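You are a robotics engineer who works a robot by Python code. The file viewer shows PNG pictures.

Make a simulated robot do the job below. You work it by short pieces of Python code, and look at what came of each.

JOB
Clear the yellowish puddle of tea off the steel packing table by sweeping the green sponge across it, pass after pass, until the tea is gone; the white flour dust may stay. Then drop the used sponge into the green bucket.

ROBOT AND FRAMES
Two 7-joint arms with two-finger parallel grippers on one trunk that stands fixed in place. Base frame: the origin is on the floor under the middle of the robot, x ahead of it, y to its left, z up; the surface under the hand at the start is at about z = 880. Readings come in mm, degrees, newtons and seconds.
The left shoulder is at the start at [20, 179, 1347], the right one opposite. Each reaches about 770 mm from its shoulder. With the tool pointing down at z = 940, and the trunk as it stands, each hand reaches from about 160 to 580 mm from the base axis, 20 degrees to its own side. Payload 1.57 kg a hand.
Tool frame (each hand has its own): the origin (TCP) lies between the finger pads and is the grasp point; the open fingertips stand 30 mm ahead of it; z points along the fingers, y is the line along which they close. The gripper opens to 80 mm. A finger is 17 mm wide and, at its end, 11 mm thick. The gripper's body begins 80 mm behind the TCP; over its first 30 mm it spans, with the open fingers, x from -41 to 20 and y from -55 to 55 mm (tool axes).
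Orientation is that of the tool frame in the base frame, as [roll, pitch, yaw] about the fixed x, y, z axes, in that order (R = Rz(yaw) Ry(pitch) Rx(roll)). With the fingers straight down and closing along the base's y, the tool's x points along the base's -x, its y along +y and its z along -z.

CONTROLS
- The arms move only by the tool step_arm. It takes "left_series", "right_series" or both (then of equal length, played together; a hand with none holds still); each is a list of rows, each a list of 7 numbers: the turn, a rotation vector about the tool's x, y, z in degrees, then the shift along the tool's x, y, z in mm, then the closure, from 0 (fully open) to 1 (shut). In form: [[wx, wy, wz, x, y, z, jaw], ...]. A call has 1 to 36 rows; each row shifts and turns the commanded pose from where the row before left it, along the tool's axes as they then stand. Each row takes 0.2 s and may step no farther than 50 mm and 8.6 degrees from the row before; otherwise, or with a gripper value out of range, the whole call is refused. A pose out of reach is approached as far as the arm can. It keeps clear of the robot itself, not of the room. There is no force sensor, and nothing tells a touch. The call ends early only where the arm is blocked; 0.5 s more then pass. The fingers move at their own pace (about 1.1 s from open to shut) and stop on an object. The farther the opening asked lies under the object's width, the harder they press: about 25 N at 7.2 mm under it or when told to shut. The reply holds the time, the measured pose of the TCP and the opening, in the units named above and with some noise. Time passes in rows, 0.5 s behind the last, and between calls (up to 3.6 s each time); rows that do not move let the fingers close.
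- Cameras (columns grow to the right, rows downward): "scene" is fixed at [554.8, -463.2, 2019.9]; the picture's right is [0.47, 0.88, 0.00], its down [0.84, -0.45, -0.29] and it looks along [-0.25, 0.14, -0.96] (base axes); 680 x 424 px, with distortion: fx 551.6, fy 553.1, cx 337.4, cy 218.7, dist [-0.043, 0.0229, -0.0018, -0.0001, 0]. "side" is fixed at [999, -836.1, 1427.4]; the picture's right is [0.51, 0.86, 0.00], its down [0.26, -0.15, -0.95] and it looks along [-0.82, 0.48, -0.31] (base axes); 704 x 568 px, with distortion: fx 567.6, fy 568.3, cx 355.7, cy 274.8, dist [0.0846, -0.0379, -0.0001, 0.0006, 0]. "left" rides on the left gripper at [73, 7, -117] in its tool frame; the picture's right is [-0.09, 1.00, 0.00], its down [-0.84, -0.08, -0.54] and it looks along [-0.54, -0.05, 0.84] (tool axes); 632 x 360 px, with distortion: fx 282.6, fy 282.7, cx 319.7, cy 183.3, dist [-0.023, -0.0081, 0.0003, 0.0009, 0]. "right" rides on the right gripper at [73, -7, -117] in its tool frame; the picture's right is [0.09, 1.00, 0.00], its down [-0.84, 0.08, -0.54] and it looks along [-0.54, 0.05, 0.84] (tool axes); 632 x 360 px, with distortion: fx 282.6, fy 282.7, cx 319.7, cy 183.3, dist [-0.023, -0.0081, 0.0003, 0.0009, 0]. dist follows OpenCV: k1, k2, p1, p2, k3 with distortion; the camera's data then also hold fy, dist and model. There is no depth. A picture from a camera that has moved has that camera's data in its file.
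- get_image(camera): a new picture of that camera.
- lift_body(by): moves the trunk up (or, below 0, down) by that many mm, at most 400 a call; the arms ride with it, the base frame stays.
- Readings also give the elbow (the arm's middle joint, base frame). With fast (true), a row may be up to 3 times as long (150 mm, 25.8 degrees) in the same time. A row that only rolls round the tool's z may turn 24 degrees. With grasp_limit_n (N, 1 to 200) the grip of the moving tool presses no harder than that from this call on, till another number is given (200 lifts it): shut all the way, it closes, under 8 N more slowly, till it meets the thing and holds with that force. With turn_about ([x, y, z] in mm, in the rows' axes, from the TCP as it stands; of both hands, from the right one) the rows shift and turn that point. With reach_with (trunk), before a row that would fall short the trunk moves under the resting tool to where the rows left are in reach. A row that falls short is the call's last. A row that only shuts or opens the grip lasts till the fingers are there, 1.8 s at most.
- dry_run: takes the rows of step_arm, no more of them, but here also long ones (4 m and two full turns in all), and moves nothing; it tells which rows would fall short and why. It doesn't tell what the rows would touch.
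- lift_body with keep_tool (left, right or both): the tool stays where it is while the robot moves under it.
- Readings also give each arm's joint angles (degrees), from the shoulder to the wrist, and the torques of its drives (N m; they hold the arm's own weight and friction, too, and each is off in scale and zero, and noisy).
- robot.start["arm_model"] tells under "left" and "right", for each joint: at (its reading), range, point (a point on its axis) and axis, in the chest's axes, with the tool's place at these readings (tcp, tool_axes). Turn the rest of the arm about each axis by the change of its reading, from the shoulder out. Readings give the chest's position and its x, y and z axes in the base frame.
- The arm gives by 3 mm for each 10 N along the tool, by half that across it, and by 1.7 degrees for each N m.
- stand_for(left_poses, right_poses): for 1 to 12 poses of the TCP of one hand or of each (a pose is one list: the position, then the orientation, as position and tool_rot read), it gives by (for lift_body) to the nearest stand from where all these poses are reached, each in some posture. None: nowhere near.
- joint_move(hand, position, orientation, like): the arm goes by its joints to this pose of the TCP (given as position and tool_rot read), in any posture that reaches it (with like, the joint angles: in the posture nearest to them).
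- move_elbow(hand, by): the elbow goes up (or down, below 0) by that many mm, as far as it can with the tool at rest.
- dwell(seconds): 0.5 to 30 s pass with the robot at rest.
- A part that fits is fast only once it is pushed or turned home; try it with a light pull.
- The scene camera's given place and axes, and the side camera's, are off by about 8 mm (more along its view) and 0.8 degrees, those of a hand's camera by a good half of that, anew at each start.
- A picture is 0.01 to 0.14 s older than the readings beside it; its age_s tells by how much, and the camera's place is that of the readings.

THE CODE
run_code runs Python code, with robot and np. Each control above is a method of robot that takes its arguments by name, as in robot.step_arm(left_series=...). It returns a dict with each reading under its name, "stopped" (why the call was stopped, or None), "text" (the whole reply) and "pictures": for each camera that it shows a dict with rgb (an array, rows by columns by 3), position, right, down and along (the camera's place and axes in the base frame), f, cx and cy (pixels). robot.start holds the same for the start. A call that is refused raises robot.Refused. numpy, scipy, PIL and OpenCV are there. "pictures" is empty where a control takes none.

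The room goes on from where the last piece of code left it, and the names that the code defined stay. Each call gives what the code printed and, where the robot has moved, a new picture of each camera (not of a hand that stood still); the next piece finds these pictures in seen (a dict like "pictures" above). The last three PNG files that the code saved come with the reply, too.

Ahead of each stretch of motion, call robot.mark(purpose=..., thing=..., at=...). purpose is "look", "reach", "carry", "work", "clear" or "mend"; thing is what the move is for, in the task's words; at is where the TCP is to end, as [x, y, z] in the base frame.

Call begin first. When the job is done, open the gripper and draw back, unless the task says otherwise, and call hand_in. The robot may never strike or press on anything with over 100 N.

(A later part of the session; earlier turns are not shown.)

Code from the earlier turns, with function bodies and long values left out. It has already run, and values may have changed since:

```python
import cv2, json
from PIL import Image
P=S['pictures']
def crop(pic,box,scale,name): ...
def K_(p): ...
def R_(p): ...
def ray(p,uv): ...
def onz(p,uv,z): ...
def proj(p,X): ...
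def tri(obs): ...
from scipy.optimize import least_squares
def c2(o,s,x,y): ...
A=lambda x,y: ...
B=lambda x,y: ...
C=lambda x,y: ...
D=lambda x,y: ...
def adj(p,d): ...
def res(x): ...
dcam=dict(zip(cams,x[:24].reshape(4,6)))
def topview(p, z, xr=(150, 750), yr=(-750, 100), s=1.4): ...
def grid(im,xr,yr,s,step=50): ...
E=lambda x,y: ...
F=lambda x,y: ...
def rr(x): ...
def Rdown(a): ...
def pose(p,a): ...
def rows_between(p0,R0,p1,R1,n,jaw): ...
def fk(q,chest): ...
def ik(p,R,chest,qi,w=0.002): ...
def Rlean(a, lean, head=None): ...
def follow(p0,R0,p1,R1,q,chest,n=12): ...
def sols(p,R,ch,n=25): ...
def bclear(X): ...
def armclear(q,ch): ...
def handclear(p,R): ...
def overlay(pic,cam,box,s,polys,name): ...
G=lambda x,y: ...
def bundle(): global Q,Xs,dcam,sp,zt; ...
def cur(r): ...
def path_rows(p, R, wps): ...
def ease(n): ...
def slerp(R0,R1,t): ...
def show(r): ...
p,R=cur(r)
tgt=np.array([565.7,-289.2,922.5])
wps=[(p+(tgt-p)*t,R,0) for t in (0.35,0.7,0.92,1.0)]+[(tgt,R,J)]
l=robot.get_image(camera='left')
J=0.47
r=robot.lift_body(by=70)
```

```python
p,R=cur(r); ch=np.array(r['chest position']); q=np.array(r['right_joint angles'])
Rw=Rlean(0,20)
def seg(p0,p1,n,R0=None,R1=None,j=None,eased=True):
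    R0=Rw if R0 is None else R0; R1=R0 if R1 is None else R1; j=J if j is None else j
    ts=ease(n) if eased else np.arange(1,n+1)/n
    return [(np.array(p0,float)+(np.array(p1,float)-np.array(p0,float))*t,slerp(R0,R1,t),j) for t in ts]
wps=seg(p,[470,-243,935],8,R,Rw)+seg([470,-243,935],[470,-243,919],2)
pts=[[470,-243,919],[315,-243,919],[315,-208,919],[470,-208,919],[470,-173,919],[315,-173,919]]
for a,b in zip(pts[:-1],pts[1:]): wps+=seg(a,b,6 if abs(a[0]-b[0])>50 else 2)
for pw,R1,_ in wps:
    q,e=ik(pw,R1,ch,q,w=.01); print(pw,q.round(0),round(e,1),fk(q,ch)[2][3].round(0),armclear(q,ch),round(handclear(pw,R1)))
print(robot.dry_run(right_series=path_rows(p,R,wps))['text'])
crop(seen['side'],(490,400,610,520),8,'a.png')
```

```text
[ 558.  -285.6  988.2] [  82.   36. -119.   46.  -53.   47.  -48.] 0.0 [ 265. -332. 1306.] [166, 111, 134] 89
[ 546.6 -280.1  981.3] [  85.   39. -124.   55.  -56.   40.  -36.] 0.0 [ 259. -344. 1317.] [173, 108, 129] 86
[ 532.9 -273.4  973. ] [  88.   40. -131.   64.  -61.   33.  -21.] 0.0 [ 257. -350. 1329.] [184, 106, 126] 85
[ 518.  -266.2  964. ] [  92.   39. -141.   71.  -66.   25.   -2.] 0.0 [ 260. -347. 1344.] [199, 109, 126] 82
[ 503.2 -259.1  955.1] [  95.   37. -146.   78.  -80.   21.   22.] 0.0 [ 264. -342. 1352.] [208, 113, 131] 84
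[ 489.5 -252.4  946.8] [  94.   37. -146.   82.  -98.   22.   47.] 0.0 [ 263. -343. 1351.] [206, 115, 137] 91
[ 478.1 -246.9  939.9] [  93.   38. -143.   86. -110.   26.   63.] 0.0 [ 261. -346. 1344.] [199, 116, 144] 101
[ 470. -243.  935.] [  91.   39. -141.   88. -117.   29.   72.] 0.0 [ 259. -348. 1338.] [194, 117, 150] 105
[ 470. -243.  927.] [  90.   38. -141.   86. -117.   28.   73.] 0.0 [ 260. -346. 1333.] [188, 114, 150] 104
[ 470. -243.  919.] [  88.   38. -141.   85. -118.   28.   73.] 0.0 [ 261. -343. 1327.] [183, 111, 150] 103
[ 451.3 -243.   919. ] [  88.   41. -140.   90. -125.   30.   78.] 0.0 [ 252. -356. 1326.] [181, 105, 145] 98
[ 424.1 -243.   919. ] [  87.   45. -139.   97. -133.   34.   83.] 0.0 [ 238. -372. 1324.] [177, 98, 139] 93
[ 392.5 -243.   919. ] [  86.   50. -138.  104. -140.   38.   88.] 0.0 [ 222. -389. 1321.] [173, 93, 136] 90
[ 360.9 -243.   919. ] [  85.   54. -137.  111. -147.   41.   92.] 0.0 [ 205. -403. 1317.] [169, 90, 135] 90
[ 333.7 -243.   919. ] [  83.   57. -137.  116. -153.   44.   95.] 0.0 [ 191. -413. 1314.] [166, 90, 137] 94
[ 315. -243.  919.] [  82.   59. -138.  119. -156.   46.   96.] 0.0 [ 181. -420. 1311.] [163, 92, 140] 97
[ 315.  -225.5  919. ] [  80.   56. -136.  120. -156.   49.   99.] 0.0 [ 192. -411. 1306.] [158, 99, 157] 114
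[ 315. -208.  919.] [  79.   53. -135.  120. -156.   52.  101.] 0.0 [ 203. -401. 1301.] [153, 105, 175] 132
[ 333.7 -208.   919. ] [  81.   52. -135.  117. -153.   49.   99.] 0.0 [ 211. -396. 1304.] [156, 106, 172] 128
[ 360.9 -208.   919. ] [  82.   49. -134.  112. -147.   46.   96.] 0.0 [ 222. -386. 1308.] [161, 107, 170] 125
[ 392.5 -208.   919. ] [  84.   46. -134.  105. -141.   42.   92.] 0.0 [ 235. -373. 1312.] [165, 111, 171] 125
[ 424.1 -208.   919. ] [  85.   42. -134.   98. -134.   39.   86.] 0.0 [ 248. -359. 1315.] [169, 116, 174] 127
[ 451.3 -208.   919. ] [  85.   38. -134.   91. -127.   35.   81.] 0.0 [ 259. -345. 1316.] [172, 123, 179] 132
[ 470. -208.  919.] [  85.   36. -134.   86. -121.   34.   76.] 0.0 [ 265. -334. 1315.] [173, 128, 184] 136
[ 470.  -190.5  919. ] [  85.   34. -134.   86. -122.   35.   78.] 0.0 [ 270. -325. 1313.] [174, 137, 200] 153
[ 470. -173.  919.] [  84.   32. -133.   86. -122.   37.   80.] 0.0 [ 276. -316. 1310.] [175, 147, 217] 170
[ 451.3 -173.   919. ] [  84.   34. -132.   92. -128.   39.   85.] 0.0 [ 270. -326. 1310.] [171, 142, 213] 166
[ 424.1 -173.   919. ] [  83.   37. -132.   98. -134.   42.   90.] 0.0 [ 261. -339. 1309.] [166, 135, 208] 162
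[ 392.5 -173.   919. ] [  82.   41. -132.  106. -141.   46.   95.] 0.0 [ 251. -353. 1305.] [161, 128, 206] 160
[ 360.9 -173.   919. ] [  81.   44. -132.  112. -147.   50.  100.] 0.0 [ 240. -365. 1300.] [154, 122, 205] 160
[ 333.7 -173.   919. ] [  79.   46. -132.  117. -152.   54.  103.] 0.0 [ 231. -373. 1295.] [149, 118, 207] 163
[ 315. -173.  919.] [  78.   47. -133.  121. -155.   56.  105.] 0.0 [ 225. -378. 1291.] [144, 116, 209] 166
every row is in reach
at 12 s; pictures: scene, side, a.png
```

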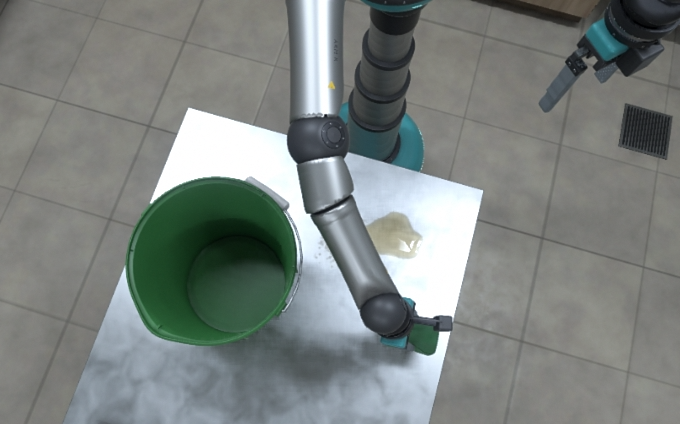

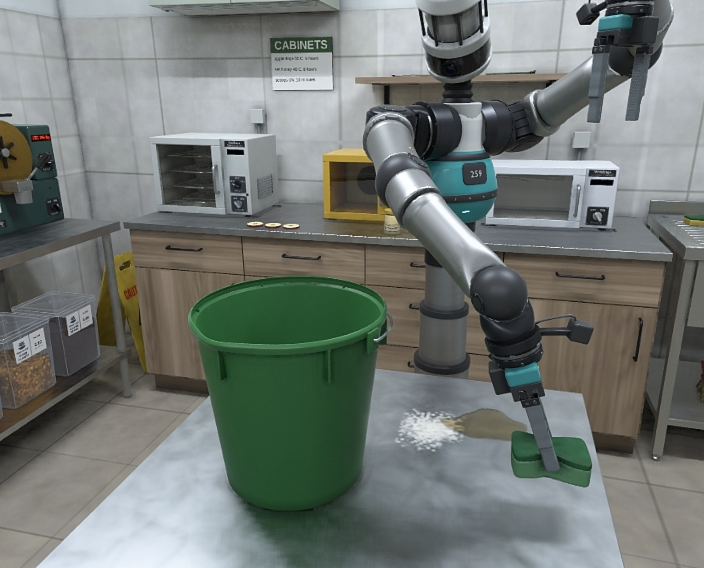

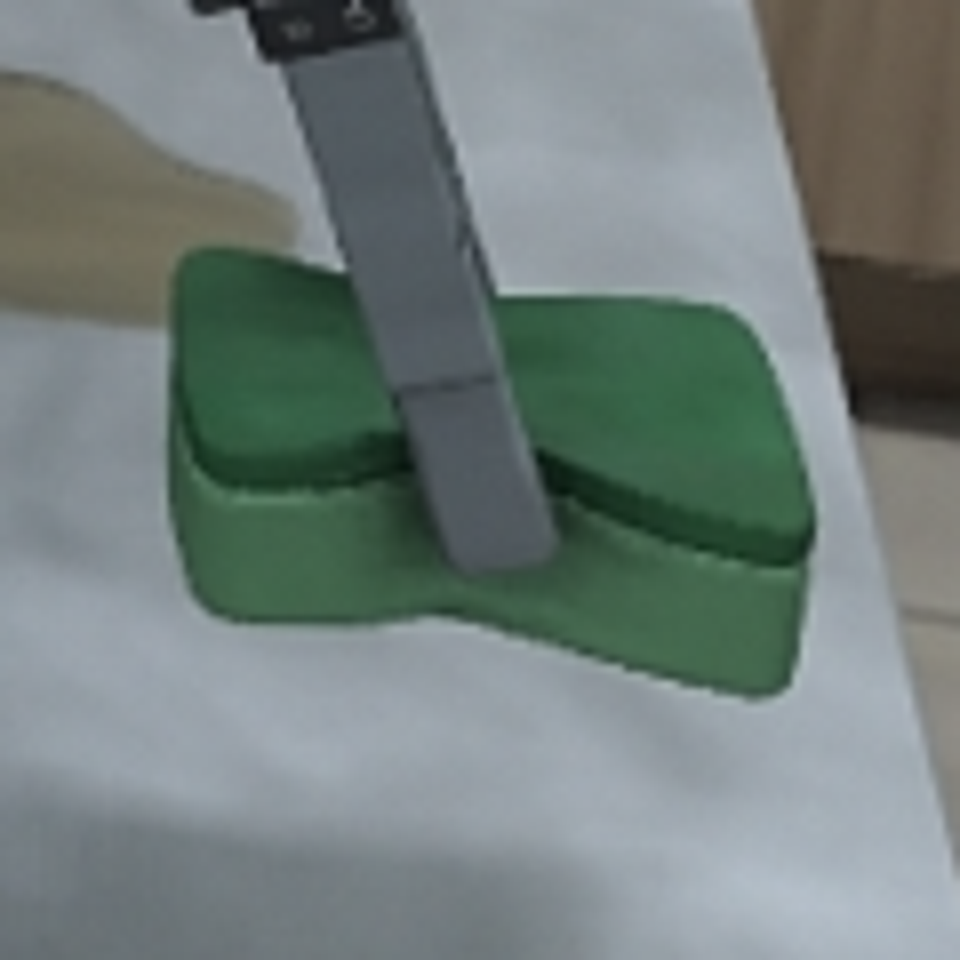

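```python
p,R=cur(r)
Rw=Rlean(5,20)
ZW=918.5
start=np.array([468,-240,ZW])
wps=[]
for t in ease(9):
    txy=1-(1-t)**1.3
    wps.append((np.array([*(p[:2]+(start[:2]-p[:2])*txy),p[2]+(926-p[2])*t**1.3]),slerp(R,Rw,min(1,txy)),J))
wps+=[(start,Rw,J)]
rows=path_rows(p,R,wps); print(np.abs(np.array(rows)).max(0), max(np.linalg.norm(x[:3]) for x in rows))
robot.mark(purpose="carry",thing="green sponge",at=start.tolist())
r=robot.step_arm(right_series=rows); show(r)
robot.mark(purpose="work",thing="puddle of tea",at=[305,-243,ZW])
end=np.array([305,-243,ZW])
r=robot.step_arm(right_series=path_rows(start,Rw,seg(start,end,9))); show(r); cmd=end
```

```text
[ 2.2  0.   6.2 12.7 14.6  7.   0.5] 6.585098403210743
stopped None
t 14.3
right_position [468.4, -239.8, 921.9]
right_tool_rot [-179.7, -20.1, 4.6]
right_grip_width 44.4
right_joint angles [80.4, 44.5, -125.6, 85.7, -118.5, 34.0, 58.6]
right_joint torques [10.51, 1.53, 3.71, 0.66, 0.2, -0.02, 0.02]
right_elbow [237.0, -365.6, 1302.4]
chest position [-0.4, 1.1, 1357.0]
stopped None
t 16.6
right_position [307.1, -241.9, 921.6]
right_tool_rot [-179.7, -20.4, 4.7]
right_grip_width 44.1
right_joint angles [68.8, 66.3, -121.7, 120.6, -155.1, 47.7, 81.8]
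right_joint torques [5.36, 3.23, 2.24, 2.15, 0.42, 0.11, -0.06]
right_elbow [145.8, -436.4, 1291.2]
chest position [0.1, 1.1, 1356.9]
at 17 s; pictures: scene, right, side
```

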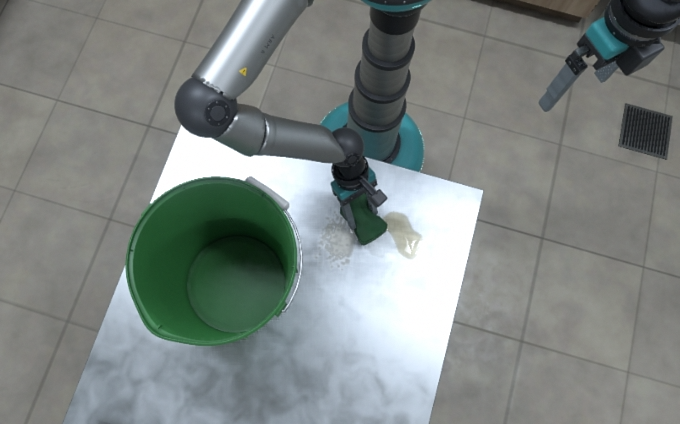

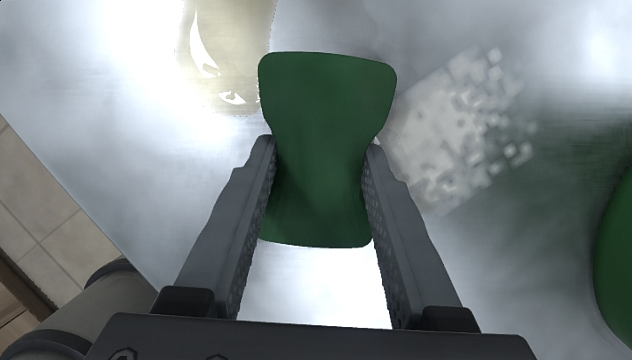

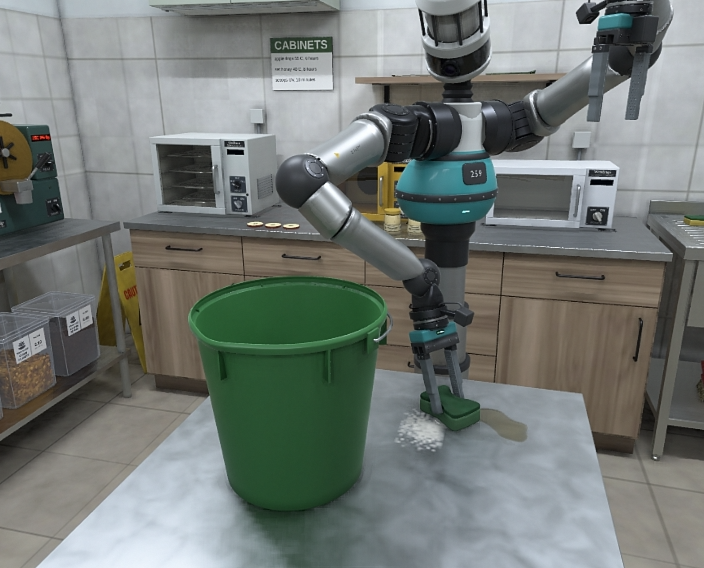

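```python
xr,yr=(230,540),(-370,-90)
def maps(pics,name,s=2.0,cs=('side','scene'),g=True):
    ims=[]
    for c in cs:
        cam=adj(pics[c],dcam[c]); im=topview(cam,882.5,xr,yr,s)
        ims.append(grid(im,xr,yr,s) if g else im)
    Image.fromarray(np.hstack(ims)).save(name)
maps(seen,'a.png')
crop(seen['side'],(380,370,560,480),6,'b.png')
```

```text
at 17 s; pictures: a.png, b.png
```

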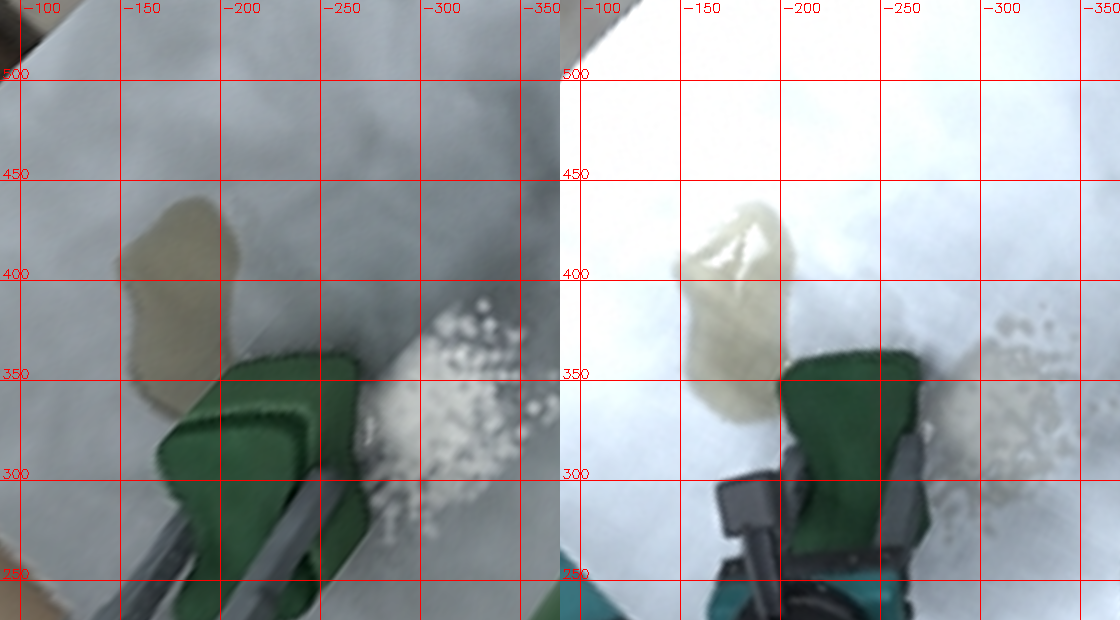

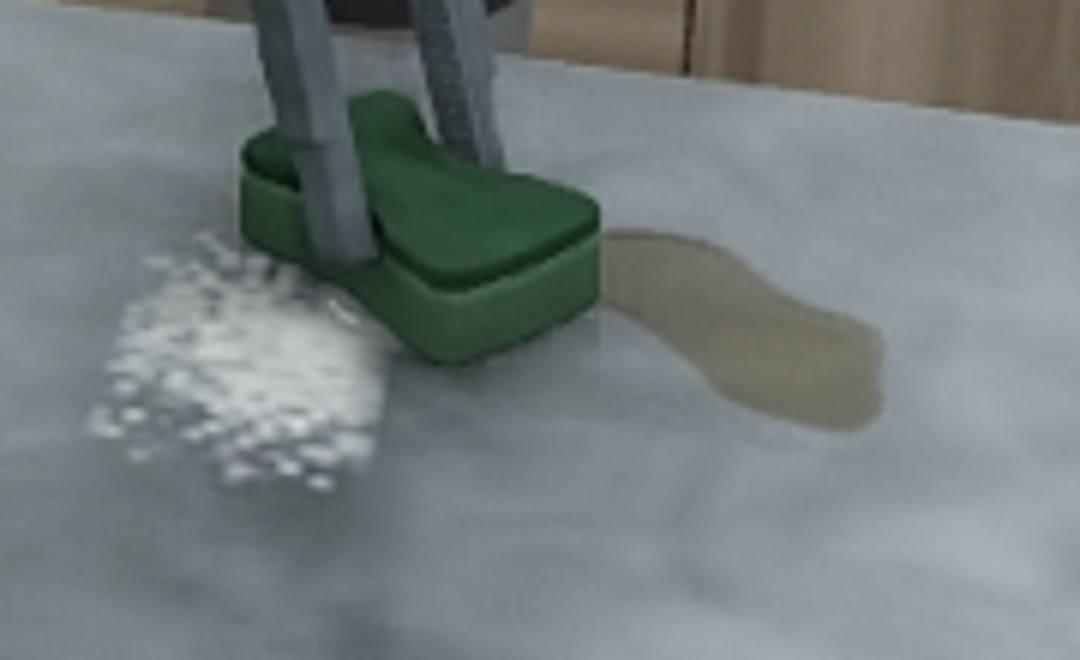

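```python
from scipy.interpolate import splprep, splev
def polyrows(pts,step=22,z=None):
    # rounded polyline, even steps, gentle start and end
    pts=np.array(pts,float); d=np.r_[0,np.cumsum(np.linalg.norm(np.diff(pts,axis=0),axis=1))]
    s=np.linspace(0,d[-1],int(d[-1])+1); D=np.c_[[np.interp(s,d,pts[:,k]) for k in range(3)]].T
    k=10; pad=np.r_[2*D[0]-D[k:0:-1],D,2*D[-1]-D[-2:-k-2:-1]]
    D=np.c_[[np.convolve(pad[:,i],np.ones(2*k+1)/(2*k+1),'valid') for i in range(3)]].T
    d=np.r_[0,np.cumsum(np.linalg.norm(np.diff(D,axis=0),axis=1))]
    n=int(np.ceil(d[-1]/step))+1; wts=np.ones(n); wts[0]=wts[-1]=.5; ss=np.cumsum(wts)/wts.sum()*d[-1]
    return [np.array([np.interp(v,d,D[:,k]) for k in range(3)]) for v in ss]
pts=[cmd,[297,-222,ZW],[310,-203,ZW],[452,-203,ZW],[462,-186,ZW],[450,-168,ZW],[298,-168,ZW]]
wps=[(x,Rw,J) for x in polyrows(pts,20)]
print(len(wps))
robot.mark(purpose="work",thing="puddle of tea",at=[298,-168,ZW])
rows=path_rows(cmd,Rw,wps)
d=robot.dry_run(right_series=rows); print(d['text'])
if 'every row' in d['text']:
    r=robot.step_arm(right_series=rows); show(r); cmd=wps[-1][0]
```

```text
20
every row is in reach
stopped None
t 20.8
right_position [301.4, -166.4, 921.1]
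right_tool_rot [-179.6, -20.5, 4.6]
right_grip_width 44.1
right_joint angles [65.2, 53.4, -118.9, 123.1, -157.5, 59.8, 92.5]
right_joint torques [6.24, 2.6, 2.2, 2.66, 0.6, 0.02, -0.01]
right_elbow [190.9, -399.2, 1262.1]
chest position [-0.3, -0.6, 1356.8]
at 21 s; pictures: scene, right, side
```

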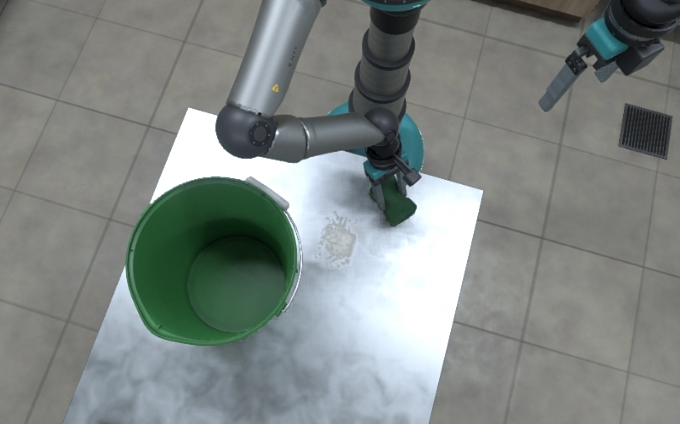

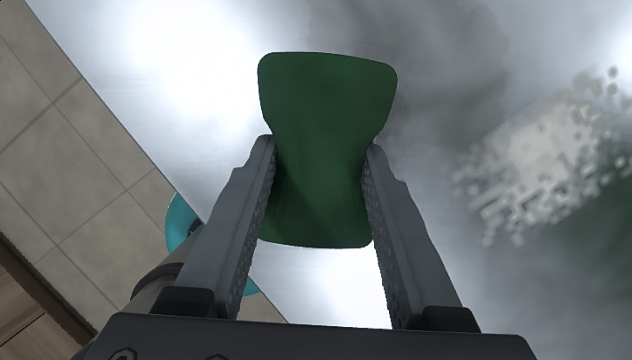

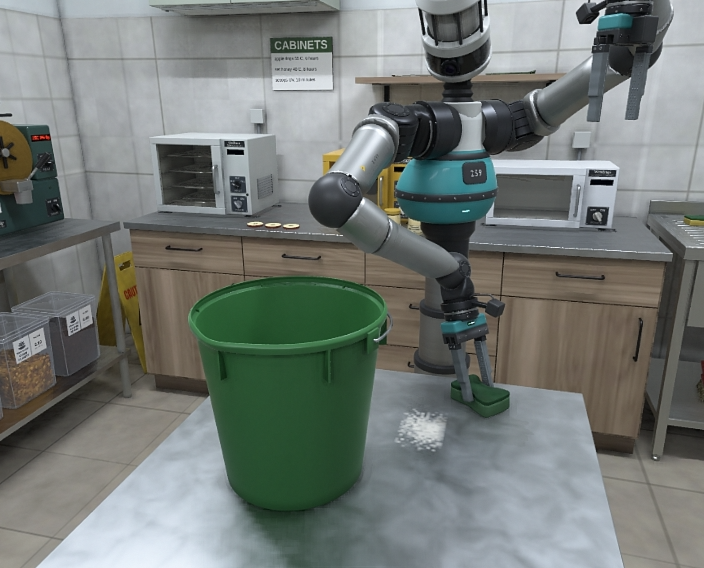

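```python
def avg(c,n=6):
    ps=[robot.get_image(camera=c)['pictures'][c] for _ in range(n)]
    q=dict(ps[-1]); q['rgb']=np.mean([np.asarray(p['rgb'],float) for p in ps],0); return q
AV={c:avg(c) for c in('side','scene','left','right')}
maps(AV,'a.png',cs=('side','left'),g=False,s=2.2)
def yel(pic,c,s=2.2):
    cam=adj(pic,dcam[c]); im=topview(cam,882.5,xr,yr,s).astype(float)
    v=((im[...,0]+im[...,1])/2-im[...,2])/(im.mean(2)+5)
    v=cv2.GaussianBlur(v,(0,0),2); v-=np.median(v)
    return grid(cv2.cvtColor(np.clip(128+v*1200,0,255).astype(np.uint8),cv2.COLOR_GRAY2RGB),xr,yr,s)
Image.fromarray(np.vstack([np.hstack([yel(AV[c],c,1.8) for c in('side','left','scene')]),np.hstack([yel(P[c],c,1.8) for c in('side','left','scene')])])).save('b.png')
crop(AV['right'],(330,20,632,260),4,'c.png')
```

```text
at 21 s; pictures: a.png, b.png, c.png
```

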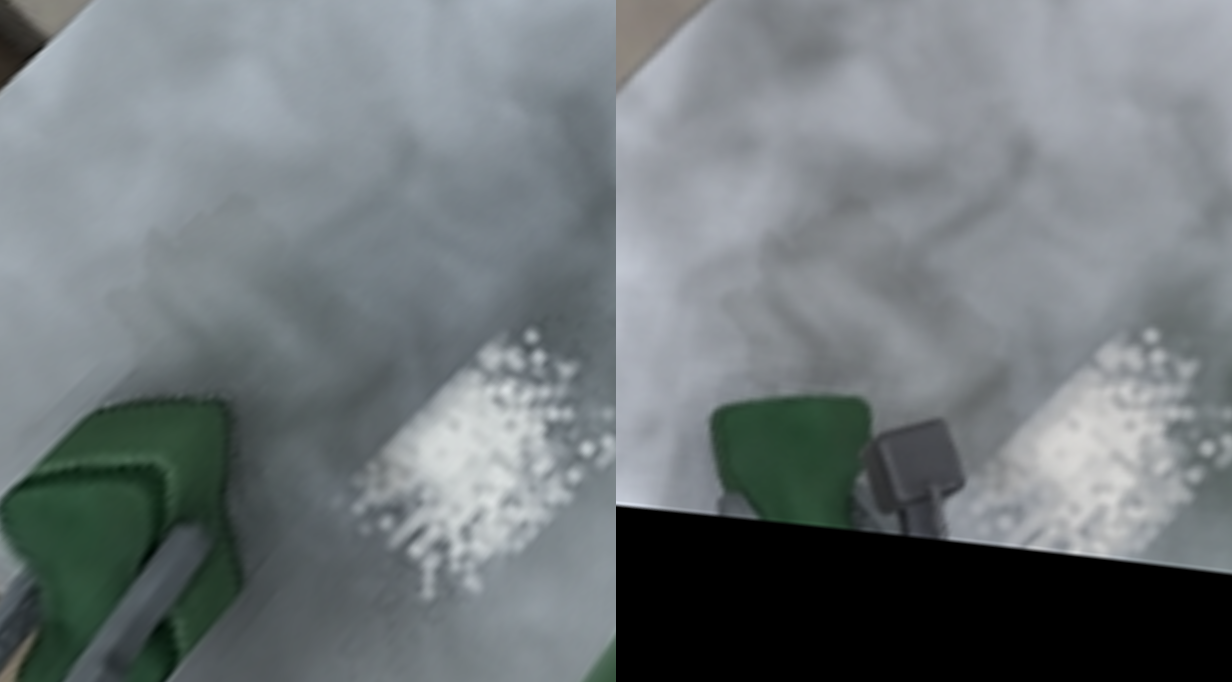

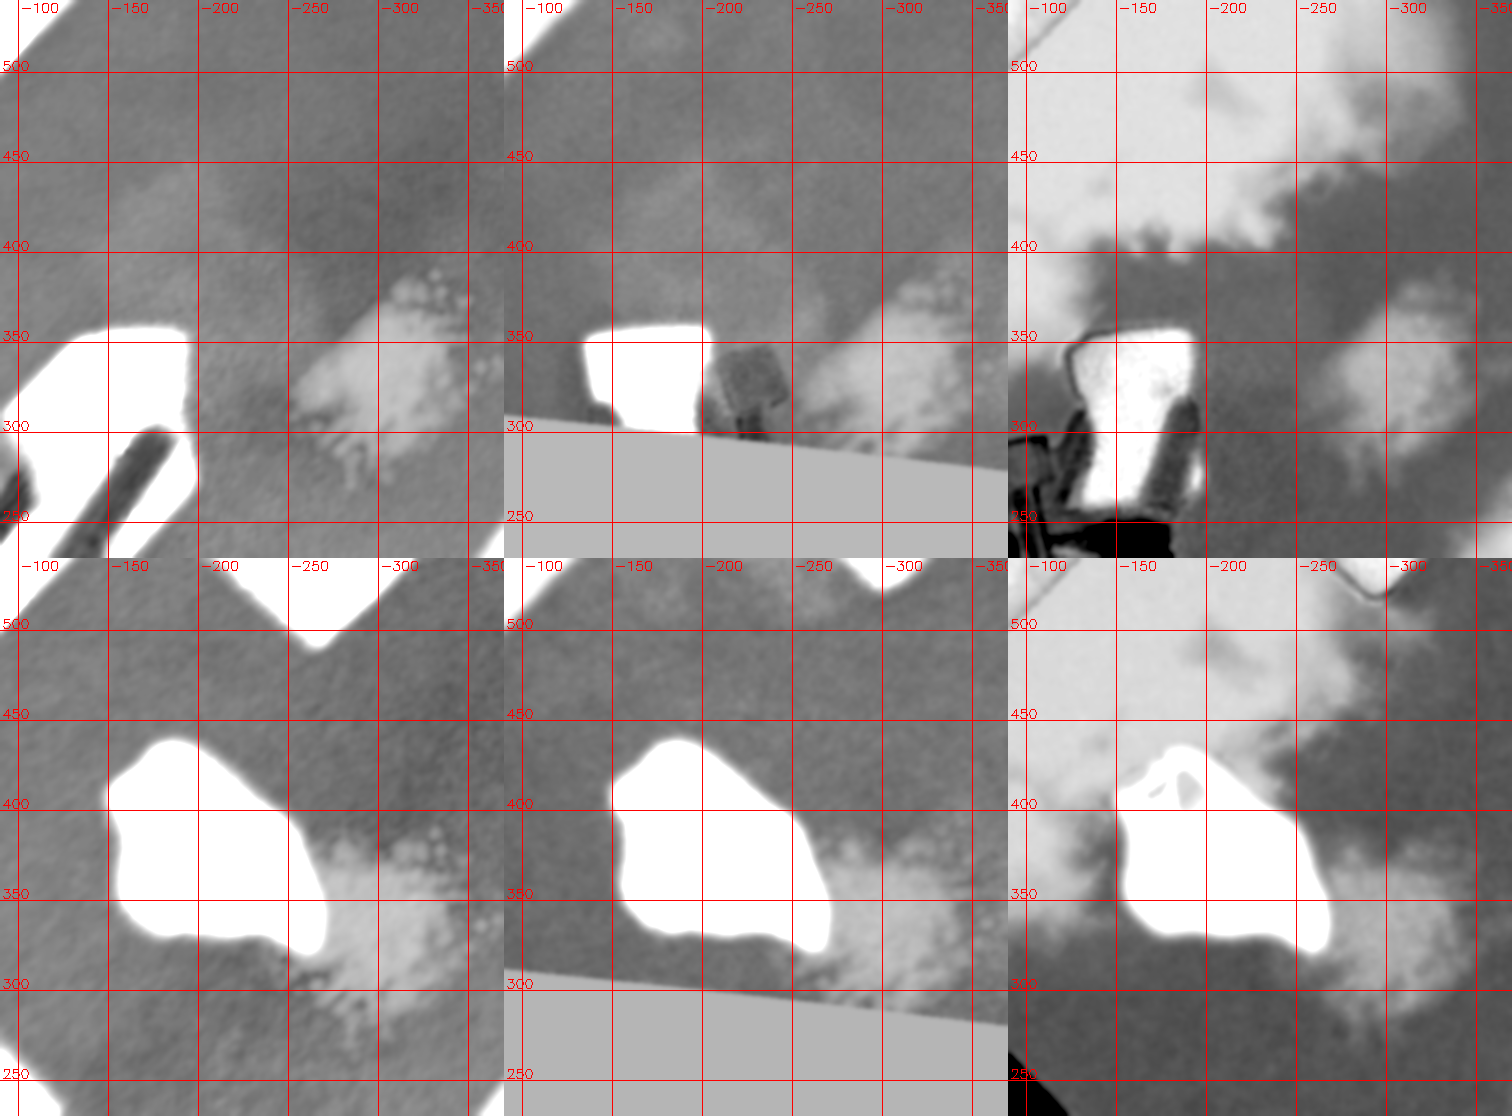

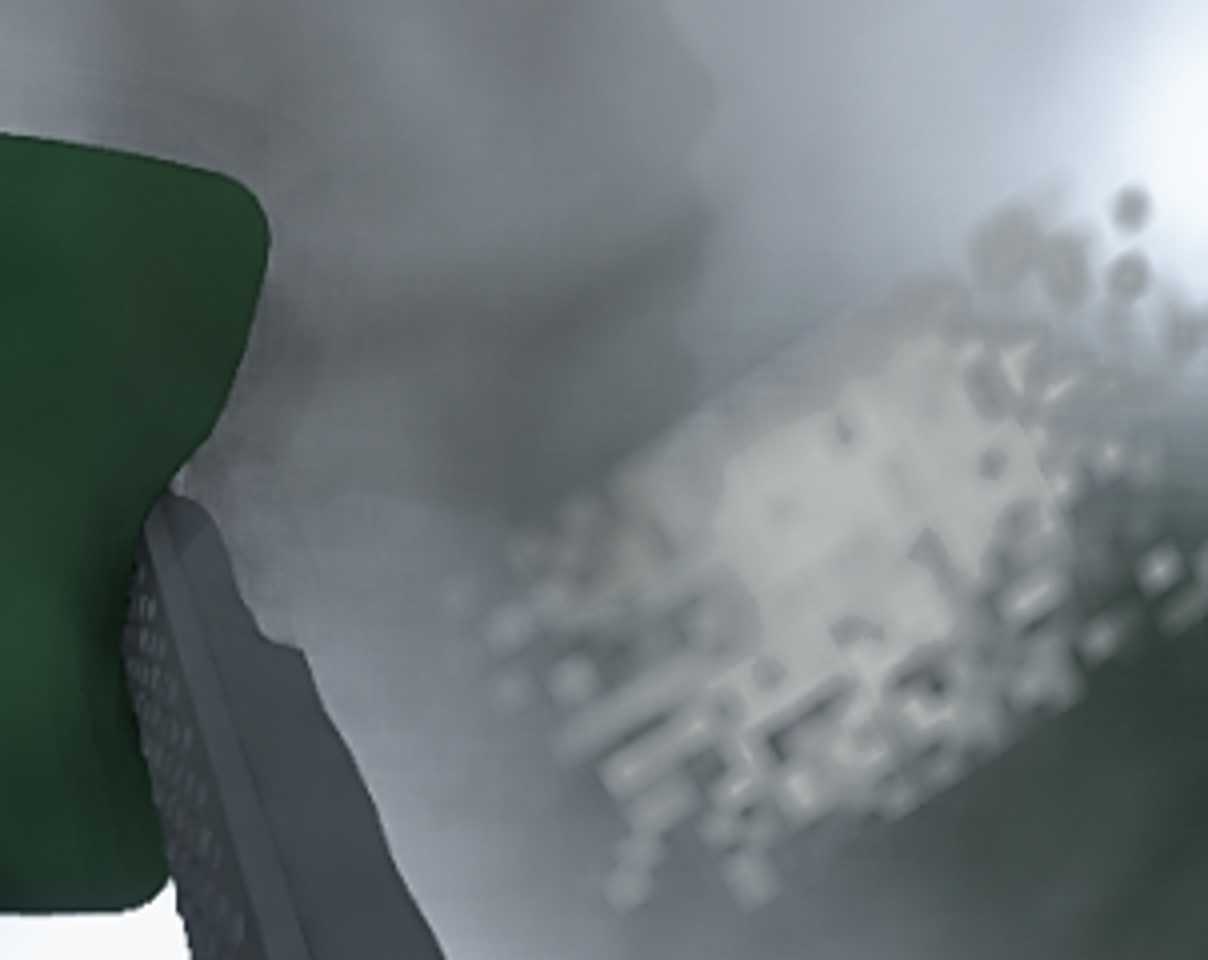

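```python
def tv(pic,c,s=1.0):
    cam=adj(pic,dcam[c]); q=dict(cam); 
    xs=np.arange(xr[1],xr[0],-1/s); ys=np.arange(yr[1],yr[0],-1/s)
    Xg,Yg=np.meshgrid(xs,ys,indexing='ij'); uv=proj(cam,np.c_[Xg.ravel(),Yg.ravel(),np.full(Xg.size,882.5)]).reshape(Xg.shape+(2,)).astype(np.float32)
    return cv2.remap(np.asarray(pic['rgb'],np.float32),uv[...,0],uv[...,1],cv2.INTER_LINEAR)
def yv(pic,c):
    im=tv(pic,c); return ((im[...,0]+im[...,1])/2-im[...,2])/(im.mean(2)+5)
def prof(pic,c,x0,x1):
    v=yv(pic,c); v=v[xr[1]-x1:xr[1]-x0].mean(0); return (1000*v[20:200].reshape(-1,10).mean(1)).round().astype(int)
print('y   ',np.arange(-115,-295,-10))
for c in('side','left'):
    print(c,'start',prof(P[c],c,372,400)); print(c,'now  ',prof(AV[c],c,372,400)); print(c,'ref  ',prof(AV[c],c,458,480))
AV1=AV
```

```text
y    [-115 -125 -135 -145 -155 -165 -175 -185 -195 -205 -215 -225 -235 -245
 -255 -265 -275 -285]
side start [-63 -65 -66 -64  11 130 163 174 180 176 176 168 154 122  39 -59 -67 -64]
side now   [-64 -65 -64 -60 -55 -56 -57 -56 -57 -61 -64 -67 -67 -68 -70 -78 -82 -83]
side ref   [-67 -67 -68 -67 -69 -69 -68 -68 -68 -70 -70 -71 -70 -70 -73 -73 -76 -76]
left start [-62 -59 -60 -54  19 161 195 208 219 215 206 199 189 157  68 -35 -44 -36]
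left now   [-59 -58 -55 -49 -43 -42 -41 -40 -41 -41 -43 -44 -42 -42 -45 -50 -54 -54]
left ref   [-53 -53 -53 -53 -53 -54 -53 -52 -51 -51 -51 -51 -49 -51 -51 -51 -50 -52]
at 21 s; pictures: none, as the robot has not moved
```

```python
pts=[cmd,[300,-240,ZW],[312,-251,ZW],[428,-251,ZW],[440,-231,ZW],[430,-211,ZW],[315,-211,ZW],[303,-191,ZW],[315,-171,ZW],[466,-171,ZW]]
wps=[(x,Rw,J) for x in polyrows(pts,19)]
print(len(wps))
robot.mark(purpose="work",thing="puddle of tea",at=[466,-171,ZW])
rows=path_rows(cmd,Rw,wps)
d=robot.dry_run(right_series=rows); print(d['text'])
if 'every row' in d['text']:
    r=robot.step_arm(right_series=rows); show(r); cmd=wps[-1][0]
```

```text
30
every row is in reach
stopped None
t 27.2
right_position [462.9, -170.2, 919.3]
right_tool_rot [-179.6, -19.9, 4.5]
right_grip_width 44.1
right_joint angles [72.6, 39.3, -113.0, 87.8, -126.2, 45.2, 64.9]
right_joint torques [11.99, 1.15, 4.59, 0.18, -0.12, -0.24, -0.09]
right_elbow [245.0, -342.2, 1273.8]
chest position [-0.7, 0.4, 1355.9]
at 27 s; pictures: scene, right, side
```

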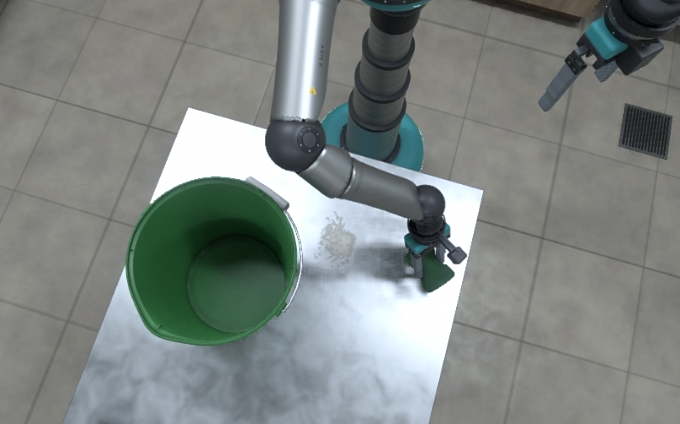

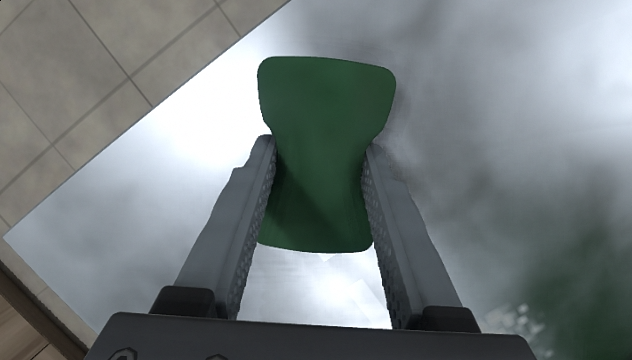

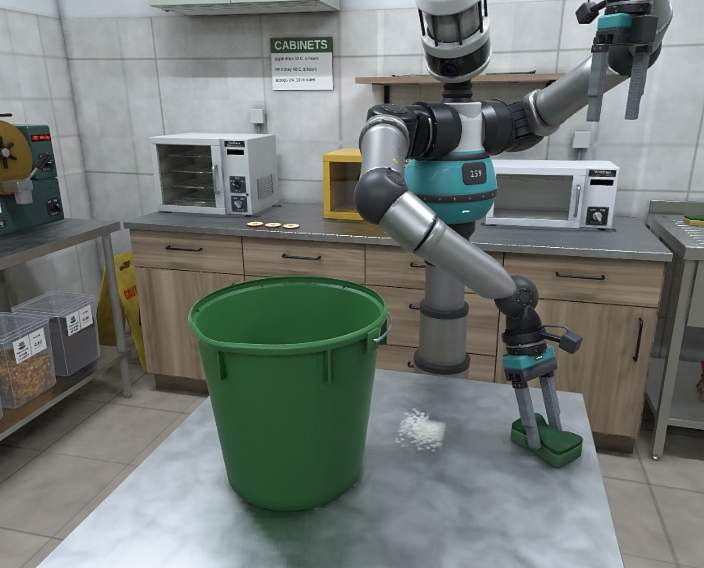

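```python
AV={c:avg(c) for c in('side','scene','left','right')}
maps(AV,'a.png',cs=('side','left'),g=False,s=2.2)
Image.fromarray(np.vstack([np.hstack([yel(AV[c],c,1.8) for c in('side','left','scene')]),np.hstack([yel(AV1[c],c,1.8) for c in('side','left','scene')])])).save('b.png')
crop(AV['side'],(380,370,610,490),5,'c.png')
print('y   ',np.arange(-115,-295,-10))
for c in('side','left'):
    print(c,'prev ',prof(AV1[c],c,365,385)); print(c,'now  ',prof(AV[c],c,365,385)); print(c,'now2 ',prof(AV[c],c,335,360));print(c,'ref  ',prof(AV[c],c,303,313))
```

```text
y    [-115 -125 -135 -145 -155 -165 -175 -185 -195 -205 -215 -225 -235 -245
 -255 -265 -275 -285]
side prev  [-61 -64 -66 -64 -58 -58 -56 -53 -54 -60 -64 -67 -67 -66 -65 -71 -80 -81]
side now   [-107  -97  -71  -64  -58  -59  -60  -59  -61  -63  -66  -68  -68  -67
  -65  -68  -72  -75]
side now2  [-66 -62 -65 -64 -59 -58 -60 -61 -63 -65 -68 -69 -70 -67 -67 -68 -59 -34]
side ref   [-63 -62 -66 -67 -67 -68 -68 -69 -67 -74 -76 -77 -81 -83 -79 -78 -77 -49]
left prev  [-58 -59 -57 -55 -46 -45 -42 -37 -39 -39 -43 -43 -44 -42 -39 -44 -55 -55]
left now   [-63 -65 -65 -63 -56 -55 -55 -53 -51 -50 -54 -52 -50 -48 -47 -46 -47 -26]
left now2  [-64 -64 -65 -63 -56 -53 -54 -53 -53 -52 -53 -51 -51 -48 -47 -50 -46 -21]
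left ref   [-35 -42 -50 -55 -61 -63 -62 -57 -57 -59 -60 -62 -63 -62 -61 -63 -64 -37]
at 27 s; pictures: a.png, b.png, c.png
```

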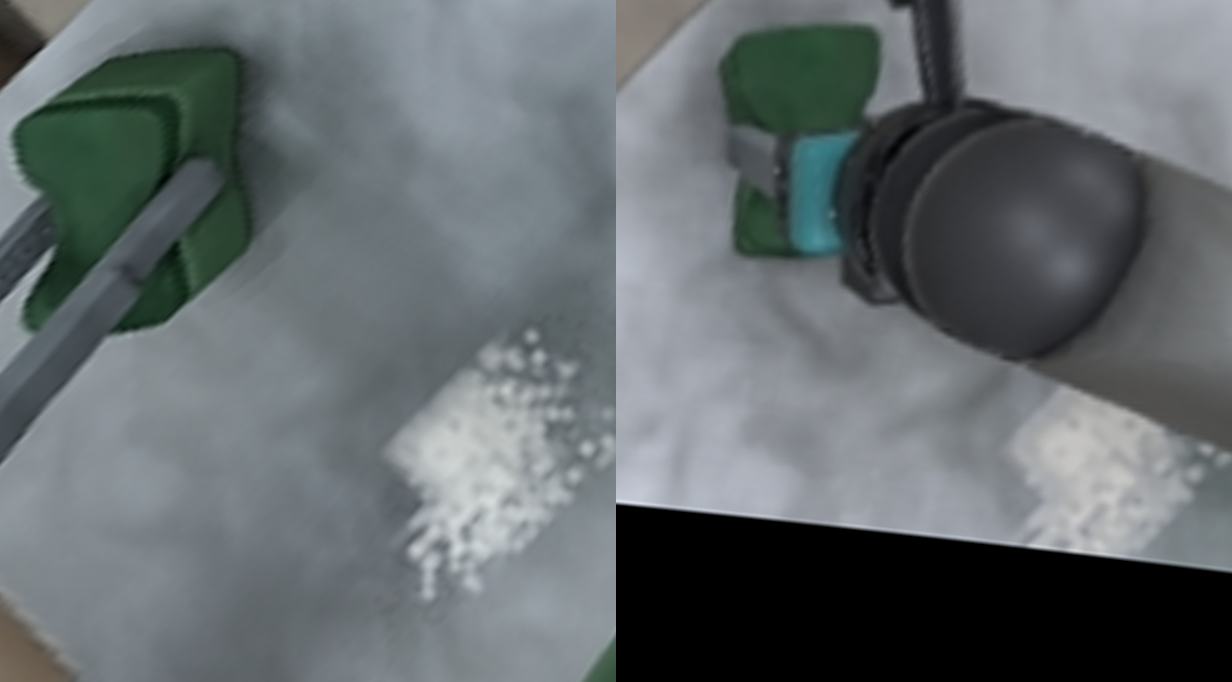

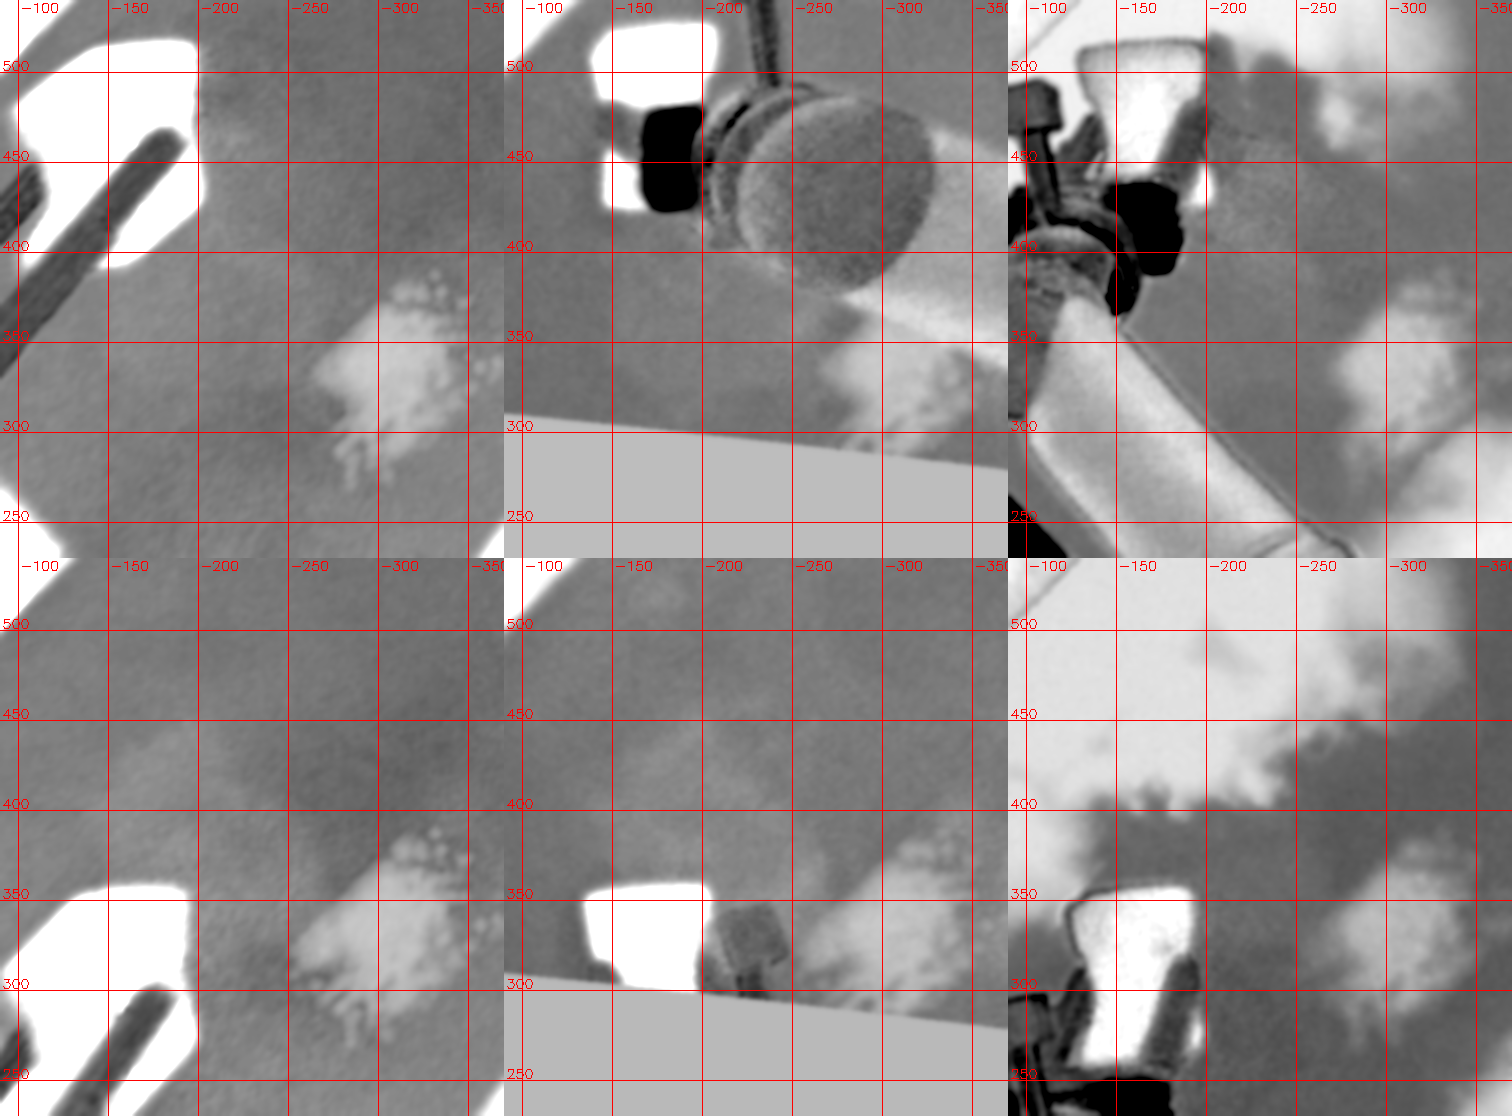

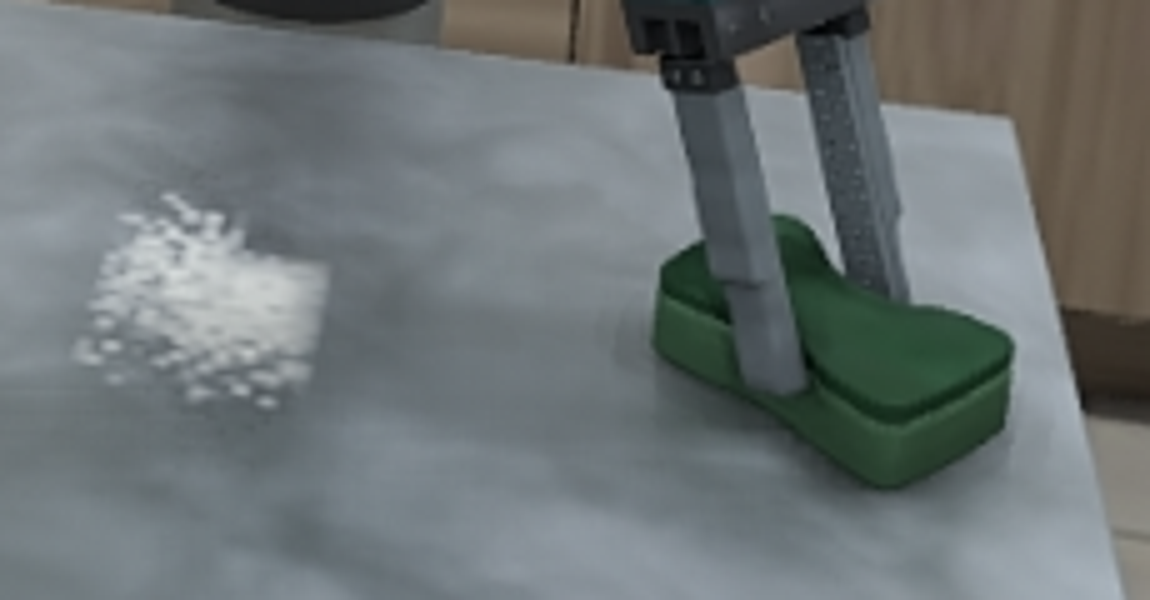

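```python
from scipy.interpolate import CubicSpline
# bucket again with the refined cameras
s=least_squares(rr,[305,-536,1145,138]); print(s.x); BC=s.x[:2].copy()
ch=np.array(r['chest position']); qn=np.array(r['right_joint angles'])
def arc(a_end,n=20):
    K=np.array([cmd,[463,-176,1000],[448,-215,1120],[410,-305,1212],[360,-410,1232],[318,-500,1205],[302,-532,1150]],float)
    d=np.r_[0,np.cumsum(np.linalg.norm(np.diff(K,axis=0),axis=1))]; cs=CubicSpline(d,K)
    w=np.minimum(1,np.minimum(np.arange(1,n+1)/3.,np.arange(n,0,-1)/4.)); t=np.cumsum(w)/w.sum()
    out=[]
    for ti in t:
        u=np.clip((ti-.1)/.85,0,1); u=3*u*u-2*u**3
        out.append((cs(ti*d[-1]),Rlean(5+(a_end-5)*u,20),J))
    return out
def spongeclear(pw,R1):
    h=R1[:,0].copy();h[2]=0;h/=np.linalg.norm(h);y=R1[:,1]
    return min(bclear(pw+h*(7+a)+y*b+np.array([0,0,-42])) for a in(-48,0,48) for b in(-34,0,34))
for a_end in (5,-25,-45):
    wps=arc(a_end); q=qn; print('a',a_end)
    for i,(pw,R1,_) in enumerate(wps):
        q,e=ik(pw,R1,ch,q,w=.01)
        if i%3==1 or a_end==-25: print(' ',pw.round(0),q.round(0),round(e,1),fk(q,ch)[2][3].round(0),armclear(q,ch)[:2],round(handclear(pw,R1)),round(spongeclear(pw,R1)))
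    rows=path_rows(cmd,Rw,wps); print(max(np.linalg.norm(x[3:6]) for x in rows),robot.dry_run(right_series=rows)['text'])
```

```text
[ 306.1 -536.4 1143.7  138.8]
a 5
  [ 465. -172.  954.] [  77.   42. -112.   93. -124.   49.   64.] 0.0 [ 245. -354. 1292.] [148, 128] 168 239
  [ 458. -190. 1061.] [  90.   52. -109.  107. -114.   60.   58.] 0.0 [ 221. -391. 1346.] [198, 176] 132 204
  [ 438. -239. 1156.] [ 102.   64. -105.  114. -102.   70.   47.] 0.0 [ 170. -428. 1379.] [232, 223] 107 119
  [ 404. -319. 1218.] [ 110.   79. -100.  115.  -93.   80.   31.] 0.0 [ 100. -459. 1380.] [240, 240] 53 43
  [ 357. -416. 1232.] [113.  94. -97. 110. -90.  86.  12.] 0.0 [  30. -471. 1357.] [244, 237] 52 42
  [ 314. -508. 1198.] [112. 104. -99. 100. -90.  83.  -9.] 0.0 [ -17. -468. 1337.] [255, 222] 19 8
  [ 302. -532. 1150.] [ 110.  106. -105.   96.  -90.   75.  -15.] 0.0 [ -29. -466. 1330.] [260, 194] 0 0
37.558757508963886 every row is in reach
a -25
  [ 466. -171.  930.] [  74.   40. -113.   89. -126.   46.   64.] 0.0 [ 247. -346. 1279.] [137, 120] 165 244
  [ 465. -172.  954.] [  77.   42. -112.   93. -124.   49.   64.] 0.0 [ 245. -354. 1292.] [148, 128] 168 239
  [ 464. -175.  990.] [  81.   45. -112.   98. -121.   53.   63.] 0.0 [ 240. -366. 1312.] [165, 143] 145 231
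  [ 461. -181. 1026.] [  86.   48. -110.  103. -118.   57.   62.] 0.0 [ 232. -378. 1330.] [182, 159] 139 219
  [ 458. -190. 1061.] [  90.   51. -109.  107. -114.   61.   61.] 0.0 [ 222. -389. 1346.] [198, 176] 134 205
  [ 453. -202. 1094.] [  94.   55. -108.  110. -111.   65.   60.] 0.0 [ 210. -401. 1360.] [212, 193] 126 187
  [ 447. -219. 1126.] [  98.   58. -106.  112. -107.   69.   59.] 0.0 [ 194. -413. 1372.] [224, 210] 117 162
  [ 438. -239. 1156.] [ 101.   62. -105.  114. -104.   73.   58.] 0.0 [ 177. -424. 1381.] [233, 225] 113 123
  [ 429. -263. 1182.] [ 105.   67. -103.  116. -101.   77.   57.] 0.0 [ 157. -435. 1386.] [239, 237] 91 99
  [ 417. -290. 1203.] [ 108.   71. -102.  116.  -99.   80.   55.] 0.0 [ 135. -446. 1387.] [242, 242] 65 72
  [ 404. -319. 1218.] [ 110.   76. -101.  117.  -98.   84.   53.] 0.0 [ 112. -455. 1384.] [242, 242] 48 50
  [ 389. -350. 1228.] [ 112.   81. -100.  116.  -97.   86.   50.] 0.0 [  88. -462. 1378.] [241, 241] 48 39
  [ 373. -383. 1232.] [113.  86. -99. 116. -97.  88.  47.] 0.0 [  64. -468. 1370.] [241, 240] 53 42
  [ 357. -416. 1232.] [113.  91. -98. 114. -98.  89.  43.] 0.0 [  41. -471. 1361.] [242, 238] 52 42
  [ 341. -450. 1227.] [113.  96. -98. 112. -99.  90.  38.] 0.0 [  19. -471. 1352.] [245, 235] 48 37
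  [ 327. -481. 1217.] [ 113.  100.  -98.  110. -100.   88.   33.] 0.0 [   1. -471. 1344.] [249, 231] 37 27
  [ 314. -508. 1198.] [ 112.  103. -100.  107. -101.   85.   28.] 0.0 [ -15. -469. 1337.] [254, 222] 19 8
  [ 307. -523. 1177.] [ 111.  105. -102.  105. -102.   81.   26.] 0.0 [ -24. -467. 1333.] [258, 211] 0 0
  [ 303. -530. 1160.] [ 110.  106. -104.  104. -102.   78.   24.] 0.0 [ -29. -466. 1331.] [259, 200] 0 0
  [ 302. -532. 1150.] [ 110.  106. -106.  104. -103.   76.   24.] 0.0 [ -30. -466. 1330.] [260, 194] 0 0
37.55875750896388 every row is in reach
a -45
  [ 465. -172.  954.] [  77.   42. -112.   93. -124.   49.   64.] 0.0 [ 245. -354. 1292.] [148, 128] 168 239
  [ 458. -190. 1061.] [  90.   51. -109.  107. -115.   61.   62.] 0.0 [ 223. -389. 1346.] [198, 177] 136 205
  [ 438. -239. 1156.] [ 101.   61. -105.  114. -105.   75.   65.] 0.0 [ 181. -421. 1381.] [234, 226] 113 126
  [ 404. -319. 1218.] [ 110.   74. -101.  117. -100.   87.   67.] 0.0 [ 123. -451. 1388.] [244, 244] 47 54
  [ 357. -416. 1232.] [ 113.   88.  -99.  115. -101.   94.   63.] 0.0 [  55. -469. 1367.] [241, 239] 52 42
  [ 314. -508. 1198.] [ 112.  100. -101.  109. -106.   89.   52.] 0.0 [  -1. -470. 1342.] [249, 222] 19 8
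  [ 302. -532. 1150.] [ 109.  104. -106.  106. -109.   80.   49.] 0.0 [ -18. -468. 1335.] [255, 195] 0 0
37.55875750896388 every row is in reach
at 27 s; pictures: scene, side
```

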